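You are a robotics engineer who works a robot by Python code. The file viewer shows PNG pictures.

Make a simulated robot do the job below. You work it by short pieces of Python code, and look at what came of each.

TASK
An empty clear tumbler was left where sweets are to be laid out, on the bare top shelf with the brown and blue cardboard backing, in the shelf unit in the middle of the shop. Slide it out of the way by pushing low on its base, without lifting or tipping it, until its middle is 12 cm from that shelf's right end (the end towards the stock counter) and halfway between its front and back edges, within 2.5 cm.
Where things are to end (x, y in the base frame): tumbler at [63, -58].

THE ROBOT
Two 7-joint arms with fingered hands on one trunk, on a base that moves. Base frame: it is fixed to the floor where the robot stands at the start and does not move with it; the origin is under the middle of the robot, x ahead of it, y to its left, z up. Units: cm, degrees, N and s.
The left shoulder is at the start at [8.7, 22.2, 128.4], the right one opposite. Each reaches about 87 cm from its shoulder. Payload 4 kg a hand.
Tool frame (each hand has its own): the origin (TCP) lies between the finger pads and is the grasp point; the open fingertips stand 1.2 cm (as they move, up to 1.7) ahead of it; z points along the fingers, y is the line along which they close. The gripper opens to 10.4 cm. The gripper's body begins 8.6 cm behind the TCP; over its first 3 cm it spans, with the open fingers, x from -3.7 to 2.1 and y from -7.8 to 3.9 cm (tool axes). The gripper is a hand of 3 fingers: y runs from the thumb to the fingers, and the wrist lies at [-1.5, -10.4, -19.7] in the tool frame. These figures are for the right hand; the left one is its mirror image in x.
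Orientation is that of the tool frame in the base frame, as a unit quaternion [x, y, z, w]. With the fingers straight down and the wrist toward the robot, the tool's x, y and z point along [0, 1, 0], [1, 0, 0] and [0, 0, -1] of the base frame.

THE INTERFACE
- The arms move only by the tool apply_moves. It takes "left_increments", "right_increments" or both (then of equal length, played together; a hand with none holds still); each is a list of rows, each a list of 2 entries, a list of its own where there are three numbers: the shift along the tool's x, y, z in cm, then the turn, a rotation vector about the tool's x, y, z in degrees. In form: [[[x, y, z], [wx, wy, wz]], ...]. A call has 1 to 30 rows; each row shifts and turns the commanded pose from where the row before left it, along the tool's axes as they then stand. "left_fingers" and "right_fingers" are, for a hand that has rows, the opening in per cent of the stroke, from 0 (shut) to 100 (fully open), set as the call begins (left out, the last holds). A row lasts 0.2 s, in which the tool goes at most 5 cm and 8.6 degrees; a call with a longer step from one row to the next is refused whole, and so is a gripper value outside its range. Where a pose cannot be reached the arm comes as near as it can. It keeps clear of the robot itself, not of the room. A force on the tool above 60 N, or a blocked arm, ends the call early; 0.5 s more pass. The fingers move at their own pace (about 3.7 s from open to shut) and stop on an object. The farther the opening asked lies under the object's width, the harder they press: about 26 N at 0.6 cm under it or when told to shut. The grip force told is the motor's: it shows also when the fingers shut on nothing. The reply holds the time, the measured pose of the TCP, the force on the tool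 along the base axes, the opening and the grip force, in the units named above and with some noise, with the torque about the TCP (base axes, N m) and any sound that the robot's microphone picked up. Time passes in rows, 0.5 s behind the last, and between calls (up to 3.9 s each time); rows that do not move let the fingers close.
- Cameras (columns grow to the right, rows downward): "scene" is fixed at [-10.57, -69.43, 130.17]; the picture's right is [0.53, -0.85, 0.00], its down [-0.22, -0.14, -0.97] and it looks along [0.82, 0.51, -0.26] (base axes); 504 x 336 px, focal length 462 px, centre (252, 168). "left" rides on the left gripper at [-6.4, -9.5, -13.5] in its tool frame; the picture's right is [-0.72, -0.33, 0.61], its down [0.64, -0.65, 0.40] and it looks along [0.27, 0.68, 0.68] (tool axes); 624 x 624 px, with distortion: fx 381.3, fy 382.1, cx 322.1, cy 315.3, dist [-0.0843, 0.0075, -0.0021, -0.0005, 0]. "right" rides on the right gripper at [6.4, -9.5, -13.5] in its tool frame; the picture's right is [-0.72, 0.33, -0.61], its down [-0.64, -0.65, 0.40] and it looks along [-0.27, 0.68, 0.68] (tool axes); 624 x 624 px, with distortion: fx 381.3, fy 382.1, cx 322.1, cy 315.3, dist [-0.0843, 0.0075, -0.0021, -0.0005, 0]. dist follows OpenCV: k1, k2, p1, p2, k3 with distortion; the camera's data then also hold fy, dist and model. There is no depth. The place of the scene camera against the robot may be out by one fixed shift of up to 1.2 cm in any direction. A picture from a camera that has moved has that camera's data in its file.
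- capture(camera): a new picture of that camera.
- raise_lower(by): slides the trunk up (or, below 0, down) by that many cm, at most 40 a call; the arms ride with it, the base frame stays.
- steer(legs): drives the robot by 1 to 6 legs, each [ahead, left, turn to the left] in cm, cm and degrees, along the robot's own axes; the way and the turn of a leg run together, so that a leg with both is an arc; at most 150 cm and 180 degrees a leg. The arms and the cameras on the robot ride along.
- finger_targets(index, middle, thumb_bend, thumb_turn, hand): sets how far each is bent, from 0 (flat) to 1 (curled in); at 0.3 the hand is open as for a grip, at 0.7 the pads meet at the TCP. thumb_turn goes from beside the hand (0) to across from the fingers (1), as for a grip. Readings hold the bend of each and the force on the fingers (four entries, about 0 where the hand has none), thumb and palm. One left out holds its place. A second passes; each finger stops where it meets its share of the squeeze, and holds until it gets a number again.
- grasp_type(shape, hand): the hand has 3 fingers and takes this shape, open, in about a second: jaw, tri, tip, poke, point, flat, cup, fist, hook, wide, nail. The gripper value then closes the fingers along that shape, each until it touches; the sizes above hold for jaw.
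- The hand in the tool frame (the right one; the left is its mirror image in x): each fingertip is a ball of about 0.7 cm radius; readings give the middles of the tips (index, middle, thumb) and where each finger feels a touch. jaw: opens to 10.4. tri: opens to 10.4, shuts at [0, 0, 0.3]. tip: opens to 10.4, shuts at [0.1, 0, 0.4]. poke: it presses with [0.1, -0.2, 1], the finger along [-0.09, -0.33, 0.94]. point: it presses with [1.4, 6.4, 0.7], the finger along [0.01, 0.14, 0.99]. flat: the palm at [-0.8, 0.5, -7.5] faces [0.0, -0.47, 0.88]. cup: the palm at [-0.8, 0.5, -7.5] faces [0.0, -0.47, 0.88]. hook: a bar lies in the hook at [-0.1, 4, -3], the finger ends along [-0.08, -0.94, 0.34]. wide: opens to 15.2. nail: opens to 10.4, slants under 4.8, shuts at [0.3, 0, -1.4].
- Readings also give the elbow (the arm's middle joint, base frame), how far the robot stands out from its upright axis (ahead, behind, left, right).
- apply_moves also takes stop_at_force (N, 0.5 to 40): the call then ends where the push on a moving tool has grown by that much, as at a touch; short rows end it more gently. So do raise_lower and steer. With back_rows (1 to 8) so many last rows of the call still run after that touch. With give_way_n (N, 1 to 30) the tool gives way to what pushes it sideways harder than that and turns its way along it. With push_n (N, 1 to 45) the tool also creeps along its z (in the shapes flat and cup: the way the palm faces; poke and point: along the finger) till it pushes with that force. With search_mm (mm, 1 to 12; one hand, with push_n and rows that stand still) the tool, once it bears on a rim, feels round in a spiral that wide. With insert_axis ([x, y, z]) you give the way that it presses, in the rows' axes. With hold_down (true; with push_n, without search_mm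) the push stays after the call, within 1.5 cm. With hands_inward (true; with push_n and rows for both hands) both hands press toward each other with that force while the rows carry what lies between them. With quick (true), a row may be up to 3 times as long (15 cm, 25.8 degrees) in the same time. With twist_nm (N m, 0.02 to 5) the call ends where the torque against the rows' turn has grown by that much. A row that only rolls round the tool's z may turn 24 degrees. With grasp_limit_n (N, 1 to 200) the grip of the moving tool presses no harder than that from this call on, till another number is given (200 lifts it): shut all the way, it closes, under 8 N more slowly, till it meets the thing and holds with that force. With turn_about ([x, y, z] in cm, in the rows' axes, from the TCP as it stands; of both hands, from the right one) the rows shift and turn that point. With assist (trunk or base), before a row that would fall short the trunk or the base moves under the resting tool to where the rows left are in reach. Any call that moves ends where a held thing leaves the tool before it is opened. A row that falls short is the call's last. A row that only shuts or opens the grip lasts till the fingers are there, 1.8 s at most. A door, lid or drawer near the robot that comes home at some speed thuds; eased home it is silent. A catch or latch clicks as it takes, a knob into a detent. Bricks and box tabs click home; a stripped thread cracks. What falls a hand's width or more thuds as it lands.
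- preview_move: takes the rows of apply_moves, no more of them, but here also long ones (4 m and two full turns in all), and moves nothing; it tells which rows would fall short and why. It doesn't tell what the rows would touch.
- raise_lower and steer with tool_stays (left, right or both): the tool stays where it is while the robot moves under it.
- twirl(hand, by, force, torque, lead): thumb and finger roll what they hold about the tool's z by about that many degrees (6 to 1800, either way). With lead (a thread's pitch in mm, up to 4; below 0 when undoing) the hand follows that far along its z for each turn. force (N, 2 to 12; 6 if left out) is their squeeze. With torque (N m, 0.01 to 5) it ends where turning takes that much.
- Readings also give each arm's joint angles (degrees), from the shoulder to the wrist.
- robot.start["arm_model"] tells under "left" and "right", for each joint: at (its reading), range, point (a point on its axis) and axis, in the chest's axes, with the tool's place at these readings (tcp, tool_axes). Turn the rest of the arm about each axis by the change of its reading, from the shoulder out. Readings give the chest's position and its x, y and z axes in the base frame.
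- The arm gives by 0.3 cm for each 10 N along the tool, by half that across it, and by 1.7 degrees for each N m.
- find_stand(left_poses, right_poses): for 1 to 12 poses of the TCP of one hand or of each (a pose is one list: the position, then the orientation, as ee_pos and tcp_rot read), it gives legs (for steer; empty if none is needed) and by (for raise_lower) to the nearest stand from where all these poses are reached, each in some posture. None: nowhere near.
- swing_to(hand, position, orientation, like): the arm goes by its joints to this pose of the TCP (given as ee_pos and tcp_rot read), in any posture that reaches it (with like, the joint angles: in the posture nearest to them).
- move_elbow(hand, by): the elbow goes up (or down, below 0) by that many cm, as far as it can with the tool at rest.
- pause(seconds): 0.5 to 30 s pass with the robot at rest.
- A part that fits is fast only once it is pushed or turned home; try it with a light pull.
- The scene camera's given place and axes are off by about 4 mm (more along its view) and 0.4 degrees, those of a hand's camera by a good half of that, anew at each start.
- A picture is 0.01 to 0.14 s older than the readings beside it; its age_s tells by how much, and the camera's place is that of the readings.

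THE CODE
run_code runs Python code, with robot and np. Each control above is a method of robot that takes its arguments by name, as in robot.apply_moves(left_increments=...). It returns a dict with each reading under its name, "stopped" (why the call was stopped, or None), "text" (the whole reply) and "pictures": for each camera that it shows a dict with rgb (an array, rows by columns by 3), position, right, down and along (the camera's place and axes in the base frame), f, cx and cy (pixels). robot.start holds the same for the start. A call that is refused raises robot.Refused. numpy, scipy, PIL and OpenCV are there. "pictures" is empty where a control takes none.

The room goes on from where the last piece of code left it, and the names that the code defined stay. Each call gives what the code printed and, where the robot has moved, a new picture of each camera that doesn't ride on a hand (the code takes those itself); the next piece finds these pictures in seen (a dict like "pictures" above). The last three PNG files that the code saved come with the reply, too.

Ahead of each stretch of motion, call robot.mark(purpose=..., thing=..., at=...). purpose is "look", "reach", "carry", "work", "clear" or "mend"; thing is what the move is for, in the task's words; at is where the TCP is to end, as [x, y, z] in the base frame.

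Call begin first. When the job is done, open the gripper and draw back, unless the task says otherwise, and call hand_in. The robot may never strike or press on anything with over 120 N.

Request:
begin()

```text
The code runs in /workdir/runs/start0.
clock: 0.0
left_ee_pos: [60.91, -4.52, 109.28]
left_tcp_rot: [0.707, 0.707, -0.001, -0.001]
left_ft_force: [-0.1, -0.3, 0.5]
left_moment: [-0.03, 0.03, -0.03]
left_width: 10.37
left_finger_force: 0.0
left_shape: jaw
left_bend: [0.3, 0.3, 0.3, 0.97]
left_finger forces: [0.0, 0.0, 0.1, 0.0, 0.0, 0.1]
left_fingertips: [[-0.5, 5.71, 0.29], [1.08, 5.95, 0.48], [-0.06, -5.82, 0.14]]
left_joint angles: [57.4, 9.5, -33.6, 92.6, 16.1, -104.3, 50.1]
left_elbow: [36.57, 21.14, 112.55]
right_ee_pos: [42.19, -46.2, 109.86]
right_tcp_rot: [0.707, 0.707, 0.001, 0.0]
right_ft_force: [0.0, -0.4, -0.7]
right_moment: [0.03, -0.03, -0.01]
right_width: 10.36
right_finger_force: 0.0
right_shape: jaw
right_bend: [0.3, 0.3, 0.3, 0.97]
right_finger forces: [0.1, 0.1, 0.0, 0.0, 0.0, 0.0]
right_fingertips: [[0.5, 5.79, 0.29], [-1.15, 5.93, 0.4], [-0.08, -5.85, 0.25]]
right_joint angles: [-1.9, 146.7, -37.5, 124.7, 24.3, 6.7, 107.0]
right_elbow: [9.68, -41.84, 153.23]
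trunk travel left (down, up): [-69.0, 25.0]
robot x, y, heading: [-0.04, -0.02, 0.3]
stands out: [68.6, 30.5, 29.7, 52.5]
chest position: [0.26, -0.26, 127.38]
chest axes: [[1.0, 0.0, -0.0022], [0.0, 1.0, 0.0018], [0.0022, -0.0018, 1.0]]
at 0 s; pictures: scene
```

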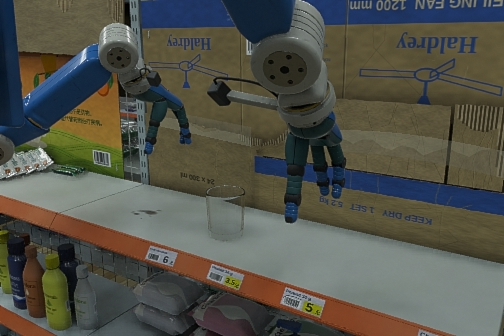

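```python
from PIL import Image
import cv2, json
print(robot.start.keys())
print(robot.start['arm_model'])
P={}
for c in ['scene','left','right']:
    r=robot.capture(camera=c)
    p=r['pictures'][c]; P[c]=p
    print(c,{k:v for k,v in p.items() if k!='rgb'})
    im=Image.fromarray(p['rgb'].astype(np.uint8))
    s=3 if c=='scene' else 2
    im.resize((im.width*s,im.height*s),Image.BICUBIC).save(f'{c}0.png')
```

```text
dict_keys(['stopped', 'text', 'clock', 'left_ee_pos', 'left_tcp_rot', 'left_ft_force', 'left_moment', 'left_width', 'left_finger_force', 'left_shape', 'left_bend', 'left_finger forces', 'left_fingertips', 'left_joint angles', 'left_elbow', 'right_ee_pos', 'right_tcp_rot', 'right_ft_force', 'right_moment', 'right_width', 'right_finger_force', 'right_shape', 'right_bend', 'right_finger forces', 'right_fingertips', 'right_joint angles', 'right_elbow', 'trunk travel left (down, up)', 'robot x, y, heading', 'stands out', 'chest position', 'chest axes', 'pictures', 'arm_model'])
{'left': {'at': [57.44, 9.53, -33.57, 92.65, 16.11, -104.27, 50.13], 'range': [[-66.0, 170.0], [-23.0, 147.0], [-147.0, 147.0], [2.0, 144.0], [-164.0, 164.0], [-115.0, 115.0], [-172.0, 172.0]], 'point': [[6.72, 15.73, 0.07], [8.46, 22.45, 0.98], [16.49, 22.73, -4.27], [36.38, 21.16, -14.88], [42.48, 13.54, -10.57], [50.02, -2.61, 1.91], [53.34, -2.62, -2.47]], 'axis': [[0.0007, -0.9559, -0.2938], [0.5364, -0.2476, 0.8068], [-0.8365, -0.0293, 0.5472], [-0.3898, -0.67, -0.6318], [-0.3461, 0.7424, -0.5737], [-0.6113, -0.6423, -0.4624], [-0.6045, 0.0018, 0.7966]], 'slides': [False, False, False, False, False, False, False], 'tcp': [60.53, -4.17, -17.78], 'tool_axes': [[-0.0001, 1.0, -0.0024], [1.0, 0.0001, 0.0033], [0.0033, -0.0024, -1.0]]}, 'right': {'at': [-1.94, 146.68, -37.5, 124.65, 24.28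, 6.72, 106.98], 'range': [[-66.0, 170.0], [-23.0, 147.0], [-147.0, 147.0], [2.0, 144.0], [-164.0, 164.0], [-115.0, 115.0], [-172.0, 172.0]], 'point': [[6.72, -15.27, 0.13], [6.65, -22.27, 0.14], [6.83, -27.53, 8.17], [9.61, -41.36, 25.83], [17.42, -44.76, 19.41], [31.1, -47.23, 2.67], [34.43, -47.25, -1.71]], 'axis': [[-0.0007, -0.9548, 0.2972], [-0.9995, 0.0101, 0.0301], [0.0197, -0.5479, 0.8363], [0.6282, 0.6575, 0.416], [0.6286, -0.1139, -0.7693], [0.7612, 0.2931, 0.5786], [0.6056, -0.002, -0.7957]], 'slides': [False, False, False, False, False, False, False], 'tcp': [41.64, -45.77, -17.01], 'tool_axes': [[0.0003, 1.0, -0.0022], [1.0, -0.0003, 0.0048], [0.0048, -0.0022, -1.0]]}}
scene {'position': array([-10.57, -69.43, 130.17]), 'right': array([ 0.5317, -0.847 ,  0.    ]), 'down': array([-0.221 , -0.1387, -0.9654]), 'along': array([ 0.8176,  0.5133, -0.2609]), 'f': 461.6, 'cx': 252.0, 'cy': 168.0, 'age_s': 0.052}
left {'position': array([ 51.55, -10.87, 122.78]), 'right': array([-0.3272, -0.7173, -0.6152]), 'down': array([-0.6531,  0.6421, -0.4014]), 'along': array([ 0.6831,  0.2705, -0.6784]), 'f': 381.3, 'cx': 322.1, 'cy': 315.3, 'fy': 382.1, 'dist': array([-0.0843,  0.0075, -0.0021, -0.0005,  0.    ]), 'model': 'radial', 'age_s': 0.029}
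right {'position': array([ 32.58, -39.84, 123.52]), 'right': array([ 0.3251, -0.7206,  0.6125]), 'down': array([-0.6538, -0.6392, -0.405 ]), 'along': array([ 0.6833, -0.2688, -0.6789]), 'f': 381.3, 'cx': 322.1, 'cy': 315.3, 'fy': 382.1, 'dist': array([-0.0843,  0.0075, -0.0021, -0.0005,  0.    ]), 'model': 'radial', 'age_s': 0.04}
at 0 s; pictures: scene0.png, left0.png, right0.png
```

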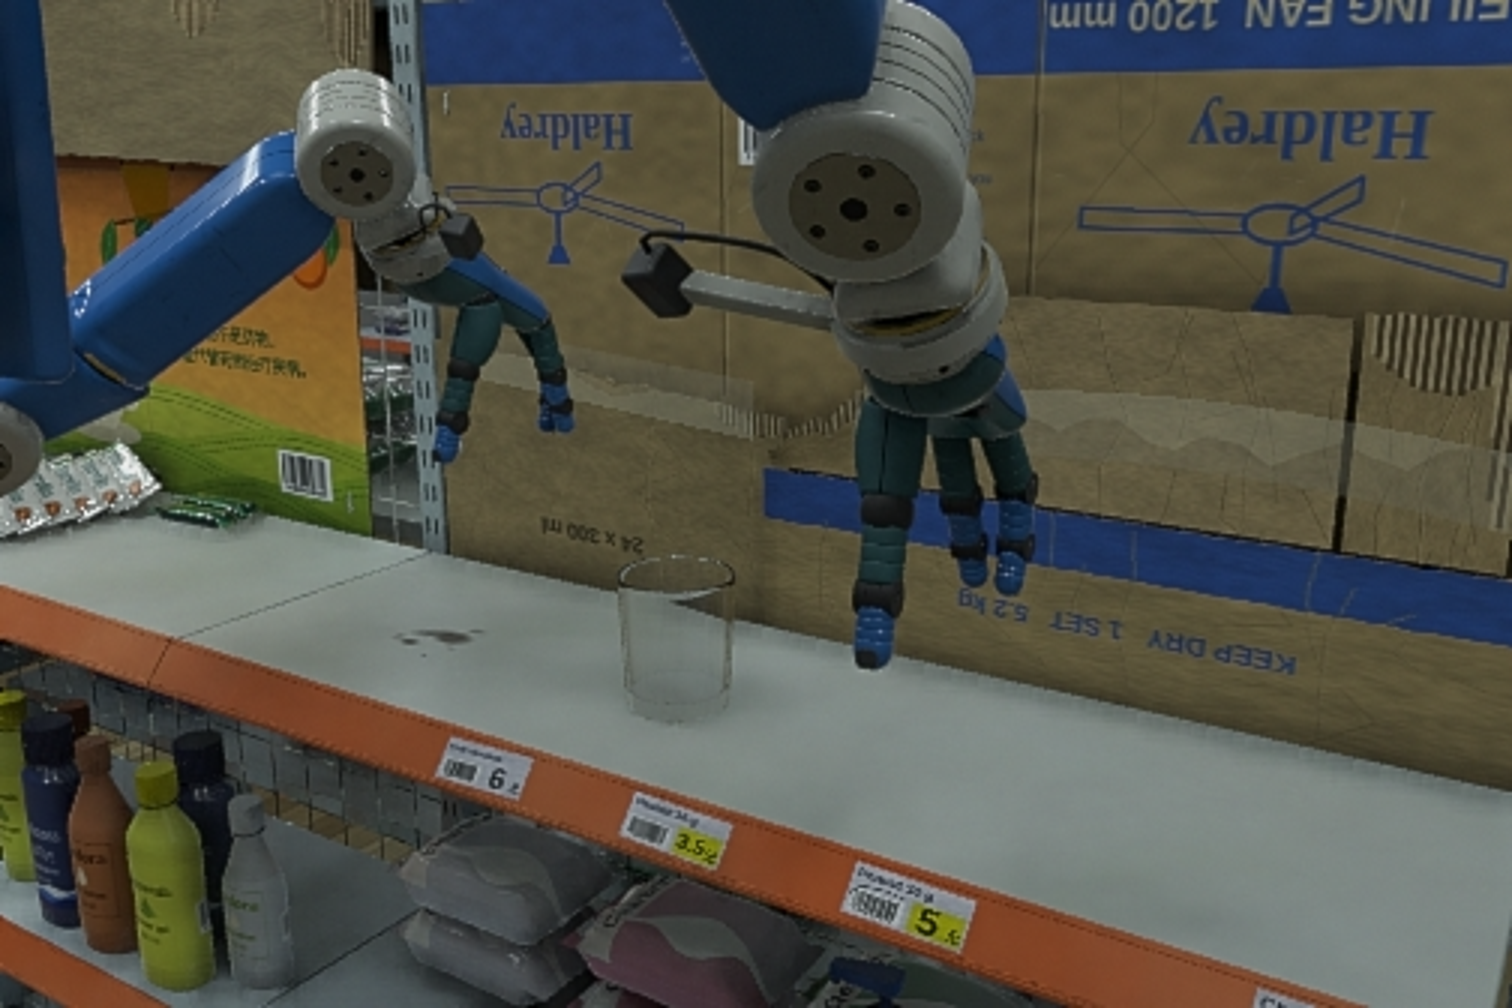

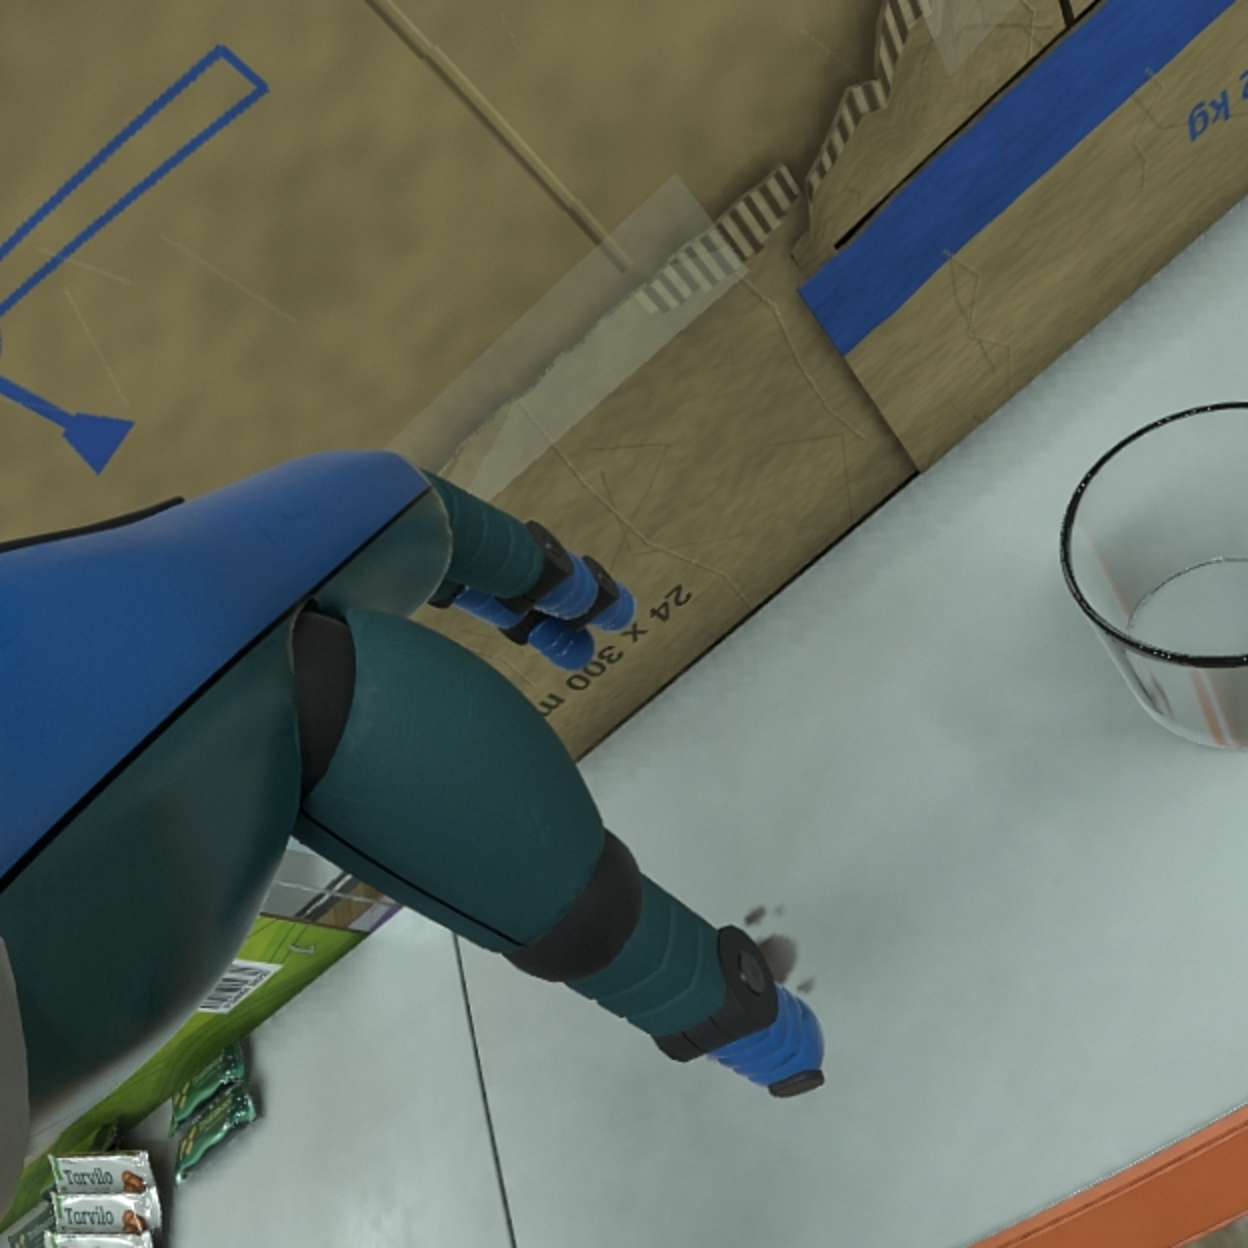

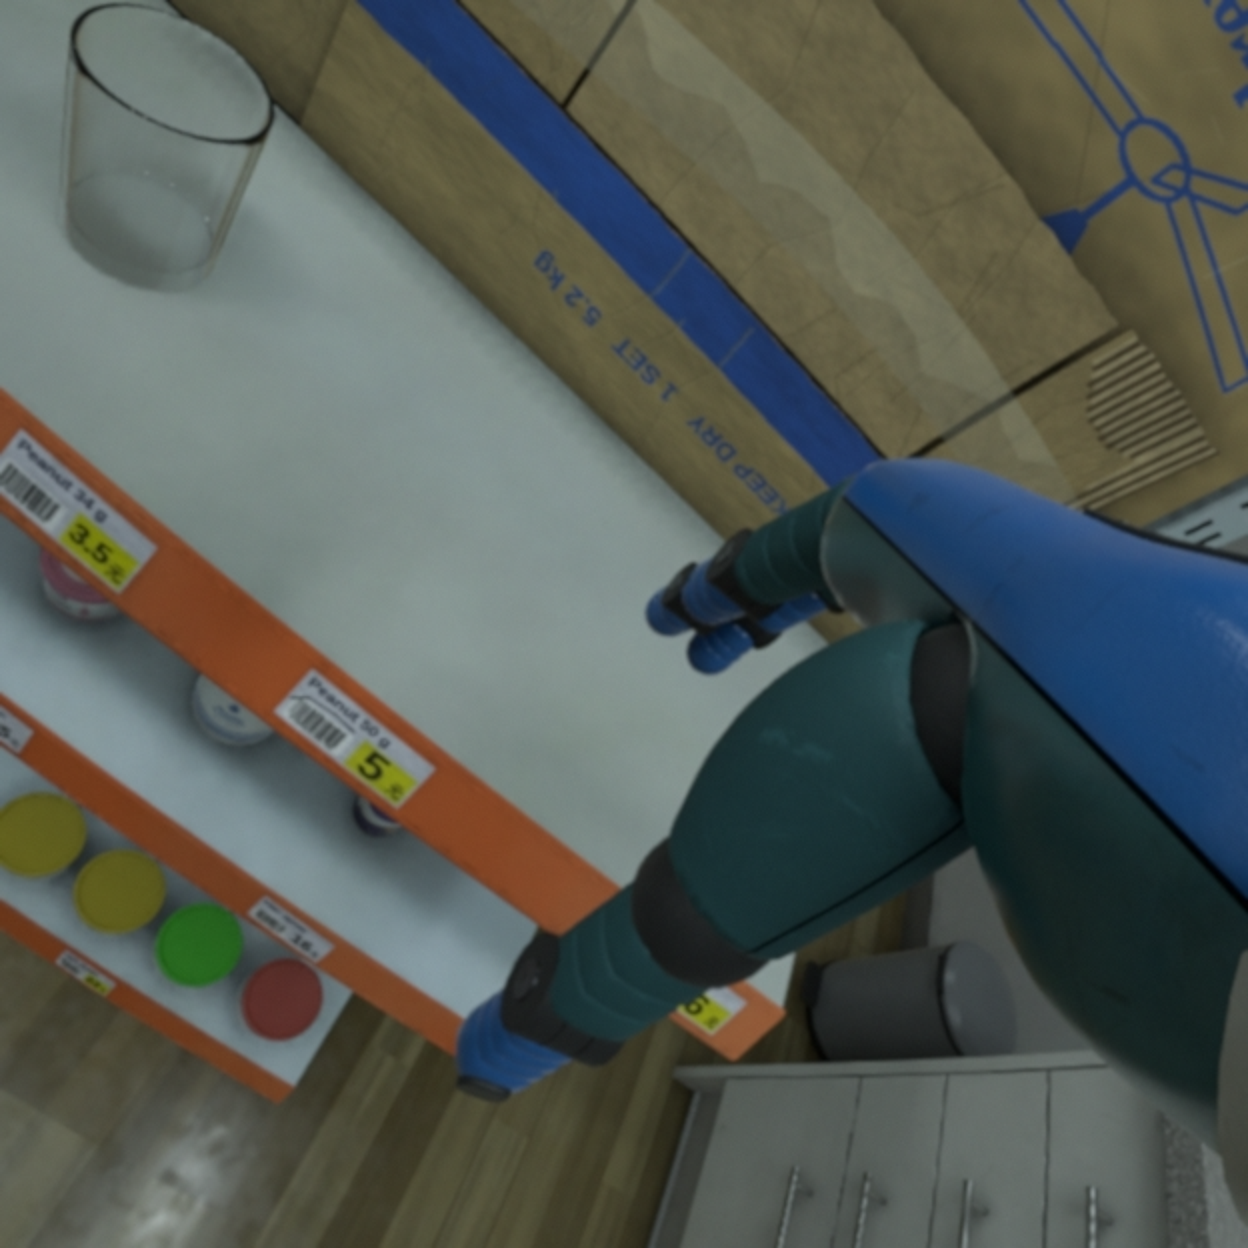

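```python
from scipy.spatial.transform import Rotation as Rot
from scipy.optimize import least_squares
def Kd(p):
    K=np.array([[p['f'],0,p['cx']],[0,p.get('fy',p['f']),p['cy']],[0,0,1.]])
    d=np.array(p.get('dist',np.zeros(5)),float)
    return K,d
def ray(p,u,v):
    K,d=Kd(p)
    x,y=cv2.undistortPoints(np.array([[[u,v]]],float),K,d).ravel()
    r=x*p['right']+y*p['down']+p['along']
    return np.array(p['position']),r/np.linalg.norm(r)
def proj(p,X):
    X=np.atleast_2d(X).astype(float)-p['position']
    C=np.stack([X@p['right'],X@p['down'],X@p['along']],1)
    K,d=Kd(p)
    return cv2.projectPoints(C,np.zeros(3),np.zeros(3),K,d)[0].reshape(-1,2)
def tri(obs):
    A=np.zeros((3,3));b=np.zeros(3);R=[]
    for p,u,v in obs:
        o,r=ray(p,u,v);M=np.eye(3)-np.outer(r,r);A+=M;b+=M@o;R.append((o,M))
    X=np.linalg.solve(A,b)
    return X.round(2),[round(float(np.linalg.norm(M@(X-o))),2) for o,M in R]
def onz(p,u,v,z):
    o,r=ray(p,u,v);return (o+r*(z-o[2])/r[2]).round(2)
S,L,R_=P['scene'],P['left'],P['right']
print('blue TL',tri([(S,765/3,469/3),(L,800/2,289/2)]))
print('blue BL',tri([(S,766/3,515/3),(L,845/2,356/2)]))
print('label5 TL',tri([(S,857/3,862/3),(R_,312/2,669/2)]))
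print('label5 TR',tri([(S,976/3,902/3),(R_,435/2,768/2)]))
print('label3.5 TL',tri([(S,637/3,793/3),(R_,22/2,429/2)]))
print('label3.5 TR',tri([(S,733/3,822/3),(R_,157/2,549/2)]))
print('seam',tri([(L,920/2,472/2),(R_,301/2,125/2)]))
print('kg',tri([(L,1198/2,123/2),(R_,545/2,262/2),(S,967/3,600/3)]))
def crop(p,box,s,name):
    im=Image.fromarray(p['rgb'].astype(np.uint8)).crop(box)
    im=im.resize((im.width*s,im.height*s),Image.BICUBIC);im.save(name);return im
crop(S,(190,170,270,250),12,'a.png')
crop(R_,(10,0,170,160),7,'b.png')
crop(L,(480,180,624,390),6,'c.png')
```

```text
blue TL (array([ 76.74, -15.54, 105.35]), [0.18, 0.18])
blue BL (array([ 76.78, -15.55, 101.61]), [0.07, 0.07])
label5 TL (array([ 48.42, -39.07,  92.69]), [0.3, 0.3])
label5 TR (array([ 48.31, -45.87,  92.57]), [0.25, 0.25])
label3.5 TL (array([ 48.9 , -24.27,  92.38]), [0.4, 0.4])
label3.5 TR (array([ 48.28, -31.36,  92.86]), [0.34, 0.34])
seam (array([ 78.24, -15.75,  91.59]), [0.04, 0.04])
kg (array([ 76.99, -32.8 ,  97.69]), [0.19, 0.55, 0.47])
at 0 s; pictures: a.png, b.png, c.png
```

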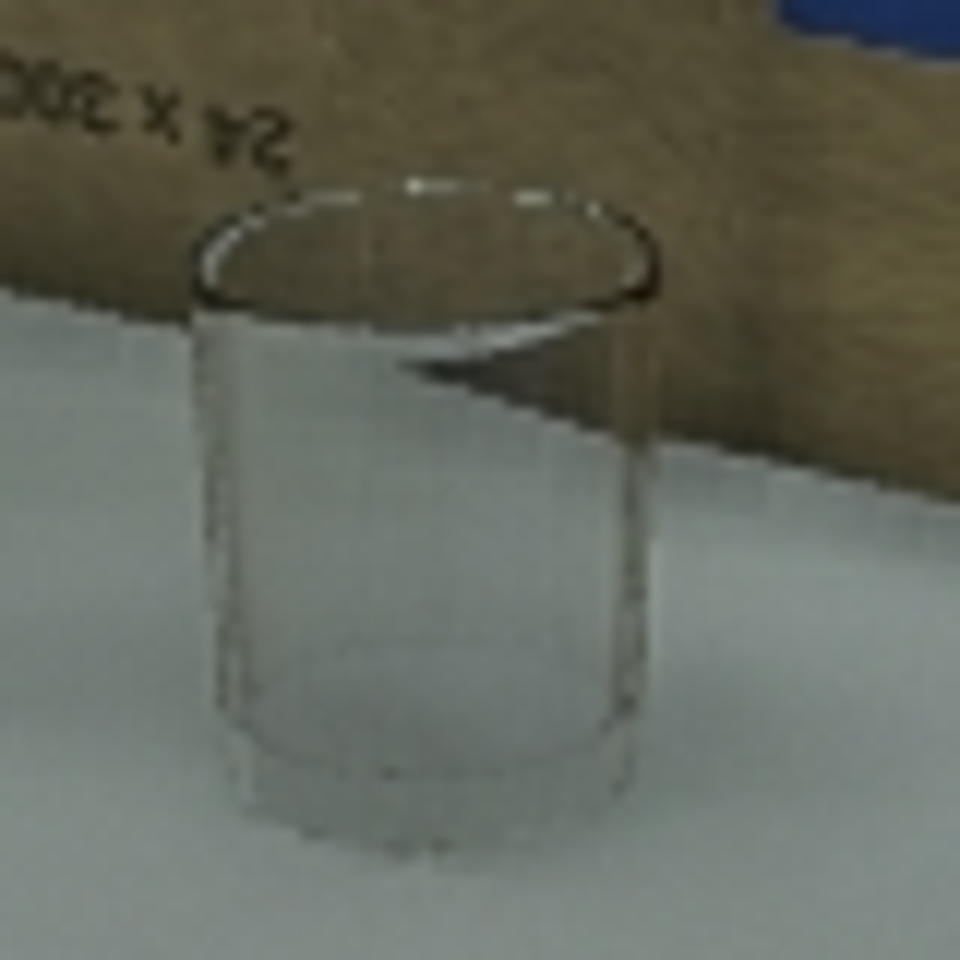

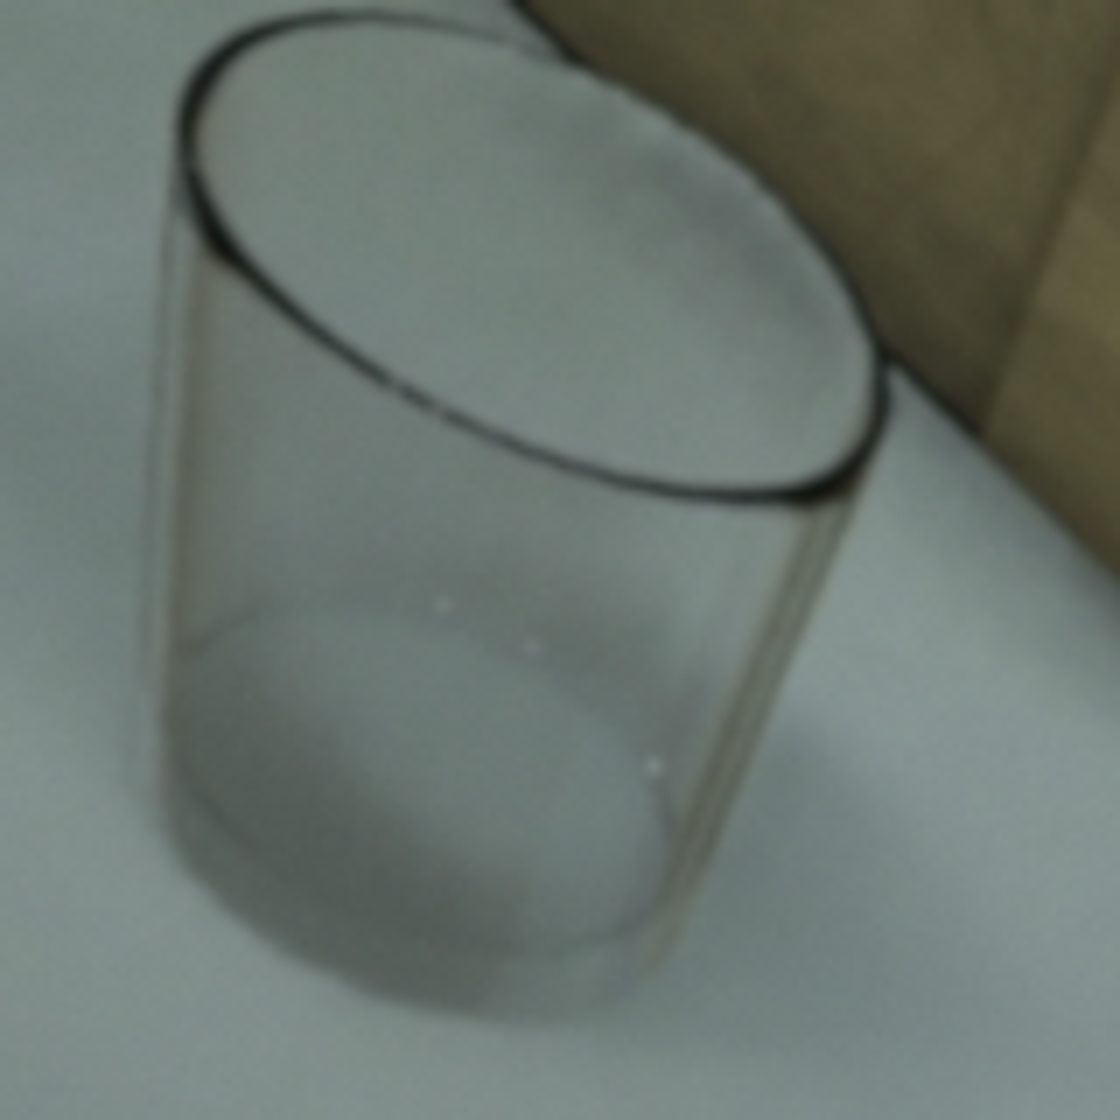

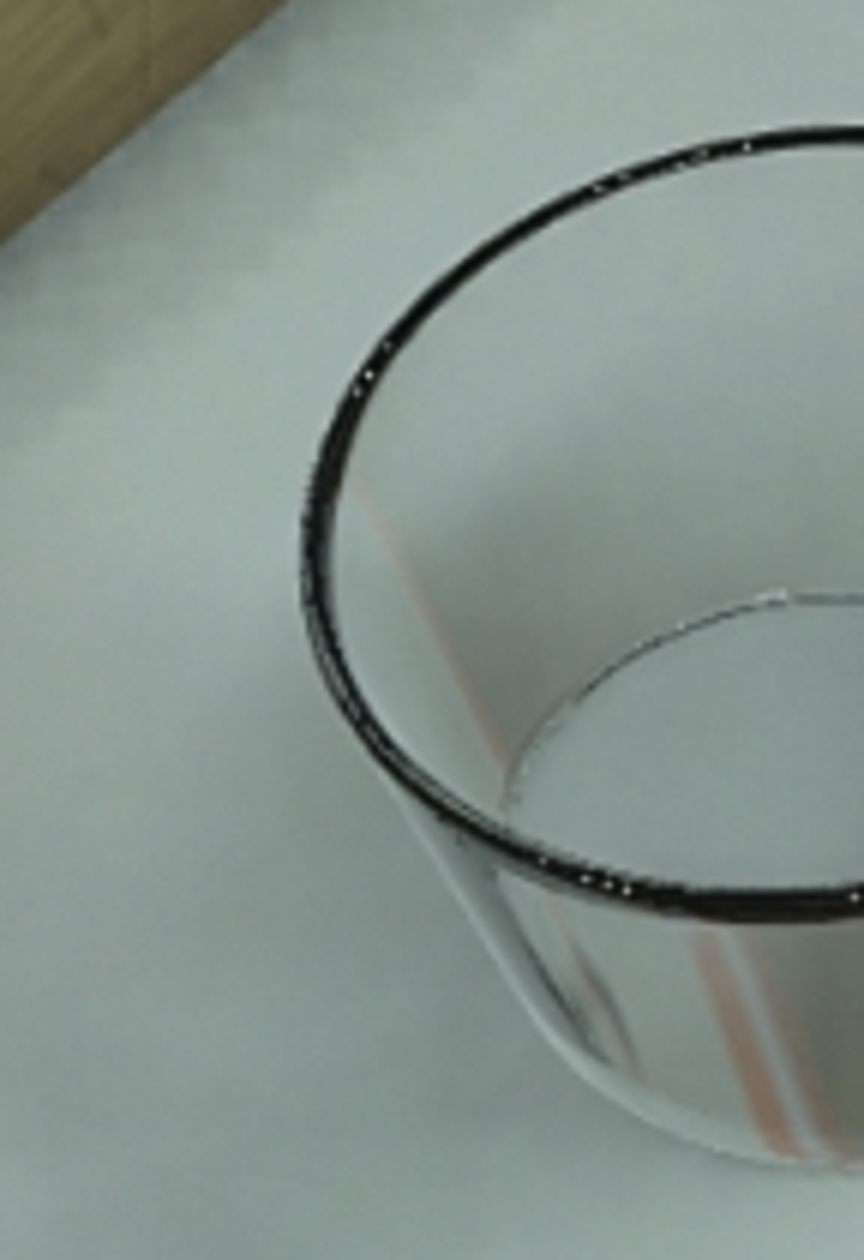

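```python
def cp(pts,box,s): return [((x+.5)/s+box[0]-.5,(y+.5)/s+box[1]-.5) for x,y in pts]
rimS=cp([(200,275),(240,228),(330,195),(420,186),(530,198),(600,212),(655,270),(620,305),(450,335),(260,315)],(190,170),12)
rimR=cp([(187,140),(215,65),(290,25),(370,16),(480,33),(650,115),(770,205),(850,300),(882,390),(850,470),(780,496),(650,483),(500,438),(350,360),(225,250)],(10,0),7)
rimL=cp([(850,135),(700,155),(560,210),(440,290),(360,390),(318,520),(325,650),(380,755),(480,835),(600,880),(740,903),(850,903)],(480,180),6)
baseS=cp([(235,795),(310,835),(420,853),(530,842),(625,795)],(190,170),12)
baseR=cp([(165,830),(230,915),(330,975),(450,1015),(550,1020),(630,990)],(10,0),7)
baseL=cp([(560,1060),(640,1120),(740,1160),(840,1172)],(480,180),6)
def fitc(obs,x0,fix=None):
    def res(q):
        o=[]
        for p,pts in obs:
            for u,v in pts:
                a,r=ray(p,u,v);X=a+r*(q[2]-a[2])/r[2]
                th=np.arctan2(X[1]-q[1],X[0]-q[0])+np.linspace(-.6,.6,241)
                C=np.stack([q[0]+q[3]*np.cos(th),q[1]+q[3]*np.sin(th),q[2]+0*th],1)
                D=C-a;D/=np.linalg.norm(D,axis=1)[:,None]
                o.append(np.min(np.linalg.norm(D-r,axis=1))*400*np.sign(np.hypot(X[0]-q[0],X[1]-q[1])-q[3]))
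        if fix:
            for i,val in fix.items(): o.append(100*(q[i]-val))
        return np.array(o)
    s=least_squares(res,x0,diff_step=1e-4);return s.x.round(2),np.sqrt(np.mean(s.fun**2)).round(2)
print(fitc([(S,rimS),(R_,rimR),(L,rimL)],[60,-20,102,3.7]))
print(fitc([(R_,rimR),(L,rimL)],[60,-20,102,3.7]))
print(fitc([(S,rimS),(L,rimL)],[60,-20,102,3.7]))
print(fitc([(S,baseS),(R_,baseR),(L,baseL)],[60,-20,92,3.3]))
print(fitc([(R_,baseR),(L,baseL)],[60,-20,92,3.3]))
for z in (92,92.5,93):
    print(z,'front R',[onz(R_,u/2,v/2,z) for u,v in [(0,388),(300,636),(617,886),(786,1014)]], 'end',onz(R_,797/2,955/2,z))
    print('  front L',[onz(L,u/2,v/2,z) for u,v in [(975,1246),(1246,1104)]])
    print('  front S',[onz(S,u/3,v/3,z) for u,v in [(172,638),(700,800),(1370,1005)]])
    print('  back R',[onz(R_,u/2,v/2,z) for u,v in [(301,125),(722,540)]],'L',[onz(L,u/2,v/2,z) for u,v in [(580,762),(920,472),(1246,197)]],'S',[onz(S,u/3,v/3,z) for u,v in [(450,557),(770,627),(1510,792)]])
    print('  seam L',[onz(L,u/2,v/2,z) for u,v in [(457,937),(512,1246)]],'S',[onz(S,u/3,v/3,z) for u,v in [(172,638),(428,553)]])
```

```text
(array([ 61.78, -18.57, 100.91,   3.98]), np.float64(1.45))
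(array([ 61.88, -18.58, 100.75,   3.98]), np.float64(0.52))
(array([ 61.46, -18.31, 101.6 ,   3.86]), np.float64(0.57))
(array([ 61.78, -18.57,  91.78,   3.63]), np.float64(1.63))
(array([ 61.96, -18.56,  91.57,   3.64]), np.float64(0.44))
92 front R [array([ 50.09, -22.54,  92.  ]), array([ 49.89, -37.97,  92.  ]), array([ 49.53, -57.11,  92.  ]), array([ 49.26, -69.96,  92.  ])] end [ 52.72 -69.83  92.  ]
  front L [array([50.5 ,  0.67, 92.  ]), array([50.46, -9.11, 92.  ])]
  front S [array([51.05, 22.9 , 92.  ]), array([ 50.6 , -27.12,  92.  ]), array([ 50.32, -63.95,  92.  ])]
  back R [array([ 77.72, -16.06,  92.  ]), array([ 76.63, -54.63,  92.  ])] L [array([78.  ,  8.68, 92.  ]), array([ 77.84, -15.66,  92.  ]), array([ 77.3 , -34.68,  92.  ])] S [array([78.07, 19.66, 92.  ]), array([ 77.89, -15.21,  92.  ]), array([ 77.16, -67.51,  92.  ])]
  seam L [array([73.78, 21.01, 92.  ]), array([57.64, 21.47, 92.  ])] S [array([51.05, 22.9 , 92.  ]), array([77.89, 22.29, 92.  ])]
92.5 front R [array([ 49.82, -22.81,  92.5 ]), array([ 49.62, -38.  ,  92.5 ]), array([ 49.26, -56.83,  92.5 ]), array([ 48.99, -69.49,  92.5 ])] end [ 52.4  -69.35  92.5 ]
  front L [array([50.52,  0.48, 92.5 ]), array([50.48, -9.13, 92.5 ])]
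  front S [array([50.24, 21.69, 92.5 ]), array([ 49.8 , -27.68,  92.5 ]), array([ 49.52, -64.02,  92.5 ])]
  back R [array([ 77.01, -16.43,  92.5 ]), array([ 75.93, -54.39,  92.5 ])] L [array([77.58,  8.37, 92.5 ]), array([ 77.41, -15.59,  92.5 ]), array([ 76.88, -34.29,  92.5 ])] S [array([76.91, 18.49, 92.5 ]), array([ 76.73, -15.92,  92.5 ]), array([ 76.01, -67.53,  92.5 ])]
  seam L [array([73.42, 20.49, 92.5 ]), array([57.54, 20.94, 92.5 ])] S [array([50.24, 21.69, 92.5 ]), array([76.74, 21.09, 92.5 ])]
93 front R [array([ 49.54, -23.09,  93.  ]), array([ 49.34, -38.03,  93.  ]), array([ 48.99, -56.56,  93.  ]), array([ 48.73, -69.01,  93.  ])] end [ 52.08 -68.88  93.  ]
  front L [array([50.54,  0.3 , 93.  ]), array([50.5 , -9.16, 93.  ])]
  front S [array([49.43, 20.48, 93.  ]), array([ 49.  , -28.23,  93.  ]), array([ 48.73, -64.1 ,  93.  ])]
  back R [array([ 76.29, -16.81,  93.  ]), array([ 75.23, -54.16,  93.  ])] L [array([77.15,  8.05, 93.  ]), array([ 76.99, -15.51,  93.  ]), array([ 76.46, -33.91,  93.  ])] S [array([75.74, 17.32, 93.  ]), array([ 75.57, -16.63,  93.  ]), array([ 74.86, -67.56,  93.  ])]
  seam L [array([73.05, 19.97, 93.  ]), array([57.44, 20.42, 93.  ])] S [array([49.43, 20.48, 93.  ]), array([75.58, 19.89, 93.  ])]
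at 0 s; pictures: none, as the robot has not moved
```

```python
AM=robot.start['arm_model']
st=robot.start
def fk(hand,q,rd=st):
    m=AM[hand];Rm=np.eye(3);t=np.zeros(3);pts=[]
    for i in range(7):
        p=np.array(m['point'][i]);a=np.array(m['axis'][i]);a=a/np.linalg.norm(a)
        pts.append(Rm@p+t)
        Ri=Rot.from_rotvec(a*np.radians(q[i]-m['at'][i])).as_matrix()
        t=t+Rm@(p-Ri@p);Rm=Rm@Ri
    C=np.array(rd['chest axes']).T;c=np.array(rd['chest position'])
    return C@(Rm@np.array(m['tcp'])+t)+c, C@Rm@np.array(m['tool_axes']).T, np.array(pts)@C.T+c
def ik(hand,p,Rt,q0,w=0.02):
    lo,hi=np.array(AM[hand]['range']).T
    def res(q):
        a,b,_=fk(hand,q)
        return np.r_[a-p,30*Rot.from_matrix(b@Rt.T).as_rotvec(),w*(q-q0)*.3]
    s=least_squares(res,np.clip(q0,lo+.01,hi-.01),bounds=(lo,hi));return s.x,np.linalg.norm(s.fun[:6])
def pose(rd,h): return np.array(rd[h+'_ee_pos']),Rot.from_quat(rd[h+'_tcp_rot']).as_matrix()
def rows_from(p0,R0,poses):
    rows=[]
    for p,Rm in poses:
        rows.append([(R0.T@(p-p0)).tolist(),np.degrees(Rot.from_matrix(R0.T@Rm).as_rotvec()).tolist()]);p0,R0=p,Rm
    return rows
def unit(v): v=np.array(v,float);return v/np.linalg.norm(v)
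G0=np.array([61.9,-18.57]);GT=np.array([63.1,-58.]);d=unit(np.r_[GT-G0,0]);up=np.array([0,0,1.]);side=np.cross(up,d)
def pushR(ti,tm,fdir,tilt):
    e1=unit(ti-tm);e3=unit(fdir-e1*(fdir@e1));e2=np.cross(e3,e1)
    b1=side;b3=d*np.sin(np.radians(tilt))-up*np.cos(np.radians(tilt));b2=np.cross(b3,b1)
    return np.stack([b1,b2,b3],1)@np.stack([e1,e2,e3],1).T
np.set_printoptions(suppress=True,precision=2,linewidth=160)
p0,R0=pose(st,'right')
for name,ti,tm in [('stag',[1.4,9.9,-1.5],[-1.1,7.2,-.2]),('mild',[1.4,9.9,-1.5],[-1.1,8.3,-.7])]:
  ti=np.array(ti);tm=np.array(tm)
  for tilt in (25,35):
    Rp=pushR(ti,tm,unit([0,.7,.71]),tilt);mid=(ti+tm)/2
    A=np.r_[G0,93.2]-d*6.5-Rp@mid;B=np.r_[GT,93.2]-d*3.9-Rp@mid
    print(name,tilt,'rot',np.degrees(Rot.from_matrix(R0.T@Rp).magnitude()).round(),'A',A,'B',B,'thumb',A+Rp@[0,-6,.2],'cam',A+Rp@[6.4,-9.5,-13.5],'wrist',A+Rp@[-1.5,-10.4,-19.7])
    q=np.array(st['right_joint angles'])
    for s in np.linspace(0,1,8)[1:]:
        q,e=ik('right',p0+(A-p0)*s,R0@Rot.from_rotvec(s*Rot.from_matrix(R0.T@Rp).as_rotvec()).as_matrix(),q)
    print('  ',q,round(e,2),fk('right',q)[2][3])
    for s in np.linspace(0,1,8)[1:]:
        q,e=ik('right',A+(B-A)*s,Rp,q)
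    print('  ',q,round(e,2),fk('right',q)[2][3])
    pl,Rl=pose(st,'left');pl1=np.array([50,28,112.])
    r=robot.preview_move(right_increments=rows_from(p0,R0,[(A+[0,0,14],Rp),(A,Rp),((A+B)/2,Rp),(B,Rp)]),left_increments=rows_from(pl,Rl,[(pl1,Rl)]*4))
    print(r['text'])
```

```text
stag 25 rot 45.0 A [55.24 -6.69 94.97] B [ 56.52 -48.72  94.97] thumb [50.9  -2.86 96.56] cam [ 56.96   3.42 109.4 ] wrist [ 53.52  -2.48 116.82]
   [-66.   147.    58.   120.09  83.25 -53.04 110.74] 18.91 [ 26.24 -41.82 142.76]
   [-66.   147.    24.6   87.25 103.   -34.83  65.78] 5.37 [ 25.79 -43.05 141.62]
right hand would fall short: row 1, 2, 3, 4 (row 1: joint 2 at its end (1 is at the shoulder); short by 40.0 cm and 43.0 degrees; another posture of the arm reaches the last pose; with assist the robot looks for a place from which the rows are in reach)
left fingertips at the last pose, as now bent (base frame): [[55.8, 27.5, 111.8], [55.9, 29.2, 111.7], [44.1, 28.1, 111.9]]
right fingertips at the last pose, as now bent (base frame): [[60.7, -51.8, 93.1], [59.7, -53.2, 93.3], [52.1, -44.8, 96.8]]
stag 35 rot 46.0 A [55.23 -6.47 93.97] B [ 56.51 -48.5   93.97] thumb [50.89 -2.42 94.85] cam [ 56.88   5.99 106.44] wrist [ 53.4    1.47 114.76]
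   [-66.   147.    58.79 121.94  79.32 -59.13 112.07] 21.73 [ 26.24 -41.8  142.79]
   [-66.   147.    26.65  92.4   84.33 -40.46  81.8 ] 6.52 [ 25.84 -42.96 141.67]
right hand would fall short: row 1, 2, 3, 4 (row 1: joint 2 at its end (1 is at the shoulder); short by 40.3 cm and 44.0 degrees; another posture of the arm reaches the last pose; with assist the robot looks for a place from which the rows are in reach)
left fingertips at the last pose, as now bent (base frame): [[55.8, 27.5, 111.8], [55.9, 29.2, 111.7], [44.1, 28.1, 111.9]]
right fingertips at the last pose, as now bent (base frame): [[60.7, -51.9, 92.8], [59.7, -53.2, 93.2], [52.0, -44.4, 95.1]]
mild 25 rot 57.0 A [56.34 -4.86 95.01] B [ 57.61 -46.89  95.01] thumb [53.02 -0.15 96.69] cam [ 59.85   3.76 110.07] wrist [ 54.72  -1.44 117.02]
   [-66.   147.    58.59 119.55  86.95 -52.75 123.32] 20.08 [ 26.24 -41.8  142.78]
   [-66.   147.    26.44  87.41 105.39 -37.9   79.05] 6.03 [ 25.84 -42.97 141.67]
right hand would fall short: row 1, 2, 3, 4 (row 1: joint 2 at its end (1 is at the shoulder); short by 42.0 cm and 55.0 degrees; another posture of the arm reaches the last pose; with assist the robot looks for a place from which the rows are in reach)
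left fingertips at the last pose, as now bent (base frame): [[55.8, 27.5, 111.8], [55.9, 29.2, 111.7], [44.1, 28.1, 111.9]]
right fingertips at the last pose, as now bent (base frame): [[61.0, -50.9, 93.1], [59.6, -51.9, 93.2], [54.2, -42.1, 96.9]]
mild 35 rot 57.0 A [56.33 -4.66 93.71] B [ 57.61 -46.69  93.71] thumb [53.    0.27 94.53] cam [ 59.77   6.45 107.05] wrist [ 54.6    2.53 114.77]
   [-66.   147.    59.11 121.4   82.6  -58.43 125.12] 22.96 [ 26.24 -41.79 142.81]
   [-66.   147.    28.21  92.59  87.76 -42.63  94.29] 7.35 [ 25.88 -42.9  141.71]
right hand would fall short: row 1, 2, 3, 4 (row 1: joint 2 at its end (1 is at the shoulder); short by 42.4 cm and 55.0 degrees; another posture of the arm reaches the last pose; with assist the robot looks for a place from which the rows are in reach)
left fingertips at the last pose, as now bent (base frame): [[55.8, 27.5, 111.8], [55.9, 29.2, 111.7], [44.1, 28.1, 111.9]]
right fingertips at the last pose, as now bent (base frame): [[61.0, -51.0, 92.6], [59.7, -52.0, 92.8], [54.2, -41.7, 94.8]]
at 0 s; pictures: scene
```

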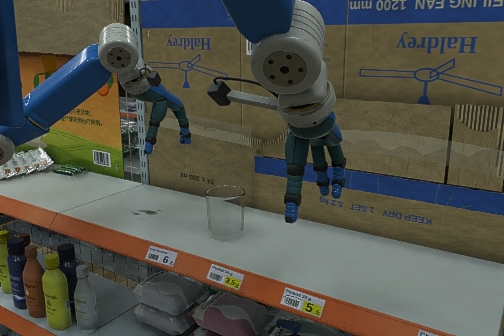

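```python
rng=np.random.default_rng(0)
def family(hand,p,Rt,n=60):
    lo,hi=np.array(AM[hand]['range']).T;out=[]
    for i in range(n):
        q,e=ik(hand,p,Rt,lo+(hi-lo)*rng.random(7),w=0.002)
        if e<.1: out.append((fk(hand,q)[2][3],q))
    out.sort(key=lambda a:a[0][2]);return out
ti=np.array([1.4,9.9,-1.5]);tm=np.array([-1.1,7.2,-.2]);Rp=pushR(ti,tm,unit([0,.7,.71]),28);mid=(ti+tm)/2
A=np.r_[G0,93.2]-d*6.5-Rp@mid;B=np.r_[GT,93.2]-d*3.9-Rp@mid
for nm,p,Rt in [('start',p0,R0),('A+14',A+[0,0,14],Rp),('A',A,Rp),('B',B,Rp)]:
    print(nm)
    for el,q in family('right',p,Rt,40)[::2]: print('  ',el.round(),q.round())
print('counter etc on floor',[onz(R_,u/2,v/2,0) for u,v in [(680,1075),(650,1240),(810,975),(820,1055)]])
```

```text
start
   [ 15. -41. 103.] [  11.   33.   43.  125. -135.  115.  172.]
   [ 15. -41. 103.] [  11.   33.   43.  124.   45. -115.   -8.]
   [ 10. -46. 106.] [   2.   44.   38.  124.   56. -104.    2.]
   [  6. -50. 111.] [ -8.  56.  35. 123.  64. -91.   9.]
   [  5. -51. 113.] [ -11.   59.   35.  123. -114.   87. -169.]
   [ 41. -17. 129.] [ 93.   3. 107. 126. 126. 104.  73.]
   [  0. -53. 134.] [-66.  92.  58. 121.  84. -45.  22.]
   [  1. -52. 138.] [  91.  127. -105.  126.  -94.   39. -160.]
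   [  2. -50. 143.] [ 55. 127. -75. 126.  93. -29.  21.]
   [ 38. -20. 144.] [ 118.   16.  126.  125.  -68.  -78. -121.]
   [  8. -45. 151.] [  7. 140. -40. 124. -45.   8. 172.]
   [ 10. -42. 152.] [ -2. 145. -37. 124.  11.   6. 119.]
   [ 31. -26. 153.] [135.  33. 137. 125. 103.  55.  51.]
   [ 13. -43. 155.] [ 170.   72.  144.  123. -108.   -6. -124.]
   [ 28. -29. 155.] [141.  40. 140. 124. 100.  46.  49.]
   [ 18. -38. 157.] [158.  60. 145. 123.  90.  21.  46.]
A+14
   [ 40. -30. 126.] [  78.   34.  -62.   91.   67. -115.  102.]
   [ 40. -30. 126.] [  78.   34.  -63.   91. -113.  115.  -78.]
   [ 39. -29. 137.] [ 99.  39. -90.  92. -93.  95. -73.]
   [ 39. -28. 140.] [ 106.   39. -100.   91.   94.  -87.  107.]
   [ 37. -25. 144.] [ 116.   36. -113.   91.  -77.   78.  -75.]
   [ 37. -25. 145.] [ 117.   35. -115.   91.  -75.   76.  -75.]
   [ 36. -22. 148.] [ 124.   31. -125.   91.  -66.   68.  -78.]
   [ 32. -13. 151.] [ 137.   16. -147.   90.  -39.   52.  -92.]
A
   [ 26. -12. 103.] [  35.  -16.   -6.   85.  145.  115. -136.]
   [ 25.  -9. 104.] [  35.  -21.   -0.   85.  138.  112. -140.]
   [ 25.  -8. 104.] [  35.  -23.    2.   85.  135.  110. -142.]
   [ 25.  -8. 104.] [  35.  -23.    2.   85.  -45. -110.   38.]
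   [ 36. -28. 112.] [  54.   22.  -50.   86.   35. -115.   91.]
   [ 36. -28. 112.] [  54.   22.  -50.   86.   35. -115.   91.]
   [ 36. -28. 112.] [  54.   22.  -50.   86. -145.  115.  -89.]
   [ 39. -30. 120.] [  69.   31.  -72.   86. -123.  102.  -76.]
   [ 41. -26. 133.] [  95.   31. -108.   86.   85.  -76.  113.]
   [ 40. -22. 137.] [ 104.   26. -120.   86.   96.  -66.  112.]
   [ 40. -21. 138.] [ 107.   25. -124.   86.  -81.   63.  -68.]
B
   [ 28. -31. 104.] [  33.   17.   29.   82.  -16. -100.    8.]
   [ 32. -22. 107.] [ 46.   1.  56.  82. -42. -89. -11.]
   [ 36. -17. 112.] [ 62.  -5.  80.  83. -59. -76. -22.]
   [ 23. -47. 113.] [  29.   54.  -16.   81. -146.   93. -135.]
   [ 23. -48. 114.] [  30.   58.  -21.   82. -141.   91. -132.]
   [ 40. -15. 121.] [ 82.  -3. 110.  83. 102.  58. 150.]
   [ 25. -50. 126.] [  52.   75.  -66.   83. -117.   73. -117.]
   [ 26. -49. 130.] [  70.   77.  -92.   83. -108.   64. -113.]
   [ 41. -20. 134.] [102.  14. 147.  82.  68.  30. 153.]
   [ 29. -47. 135.] [  87.   74. -119.   83.  -98.   53. -110.]
   [ 29. -46. 135.] [  90.   73. -124.   82.  -96.   51. -110.]
   [ 32. -43. 139.] [ 103.   65. -147.   82.  -83.   39. -110.]
   [ 32. -43. 139.] [ 103.   65. -147.   82.  -83.   39. -110.]
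   [ 32. -43. 139.] [ 103.   65. -147.   82.  -83.   39. -110.]
counter etc on floor [array([  74.88, -135.1 ,    0.  ]), array([  48.35, -139.15,    0.  ]), array([ 109.36, -162.56,    0.  ]), array([  94.59, -170.34,    0.  ])]
at 0 s; pictures: none, as the robot has not moved
```

```python
robot.mark(purpose="reach",thing="tumbler",at=[float(v) for v in A.round(1)])
rd=robot.finger_targets(index=0.05,middle=0.22,hand='right')
print(rd['text'])
def snap(c,s=2,name=None):
    p=robot.capture(camera=c)['pictures'][c]
    im=Image.fromarray(p['rgb'].astype(np.uint8));im.resize((im.width*s,im.height*s),Image.BICUBIC).save(name or c+'.png');return p
S1=snap('scene',3);R1=snap('right',2)
```

```text
clock: 2.1
left_ee_pos: [60.9, -4.54, 109.26]
left_tcp_rot: [0.707, 0.707, -0.001, -0.001]
left_ft_force: [0.4, -0.1, -0.5]
left_mean force: [-0.13, 0.18, 0.24]
left_moment: [0.02, -0.02, -0.01]
left_width: 10.37
left_finger_force: 0.0
left_shape: jaw
left_bend: [0.3, 0.3, 0.3, 0.97]
left_finger forces: [0.0, 0.1, 0.1, 0.0, 0.0, 0.0]
left_fingertips: [[-0.5, 5.71, 0.29], [1.08, 5.95, 0.48], [-0.06, -5.82, 0.14]]
left_joint angles: [57.5, 9.5, -33.6, 92.6, 16.1, -104.3, 50.1]
left_elbow: [36.62, 20.89, 112.46]
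right_ee_pos: [41.95, -46.06, 110.04]
right_tcp_rot: [0.707, 0.707, 0.001, 0.0]
right_ft_force: [-0.4, -0.2, 0.6]
right_mean force: [0.11, 0.2, 0.09]
right_moment: [0.04, 0.02, 0.03]
right_width: 13.45
right_finger_force: 0.0
right_shape: fingers
right_bend: [0.06, 0.22, 0.33, 0.98]
right_finger forces: [0.1, 0.0, 0.0, 0.0, 0.0, 0.0]
right_fingertips: [[0.96, 8.81, -1.56], [-1.08, 7.25, 0.25], [-0.05, -5.92, 0.21]]
right_joint angles: [-1.7, 147.1, -37.7, 125.0, 24.4, 6.9, 107.1]
right_elbow: [9.92, -41.45, 153.18]
trunk travel left (down, up): [-69.0, 25.0]
robot x, y, heading: [-0.04, -0.02, 0.3]
stands out: [68.6, 30.5, 29.7, 52.3]
chest position: [0.26, -0.24, 127.38]
chest axes: [[1.0, 0.0, -0.0022], [0.0, 1.0, 0.0016], [0.0022, -0.0016, 1.0]]
at 2 s; pictures: scene, scene.png, right.png
```

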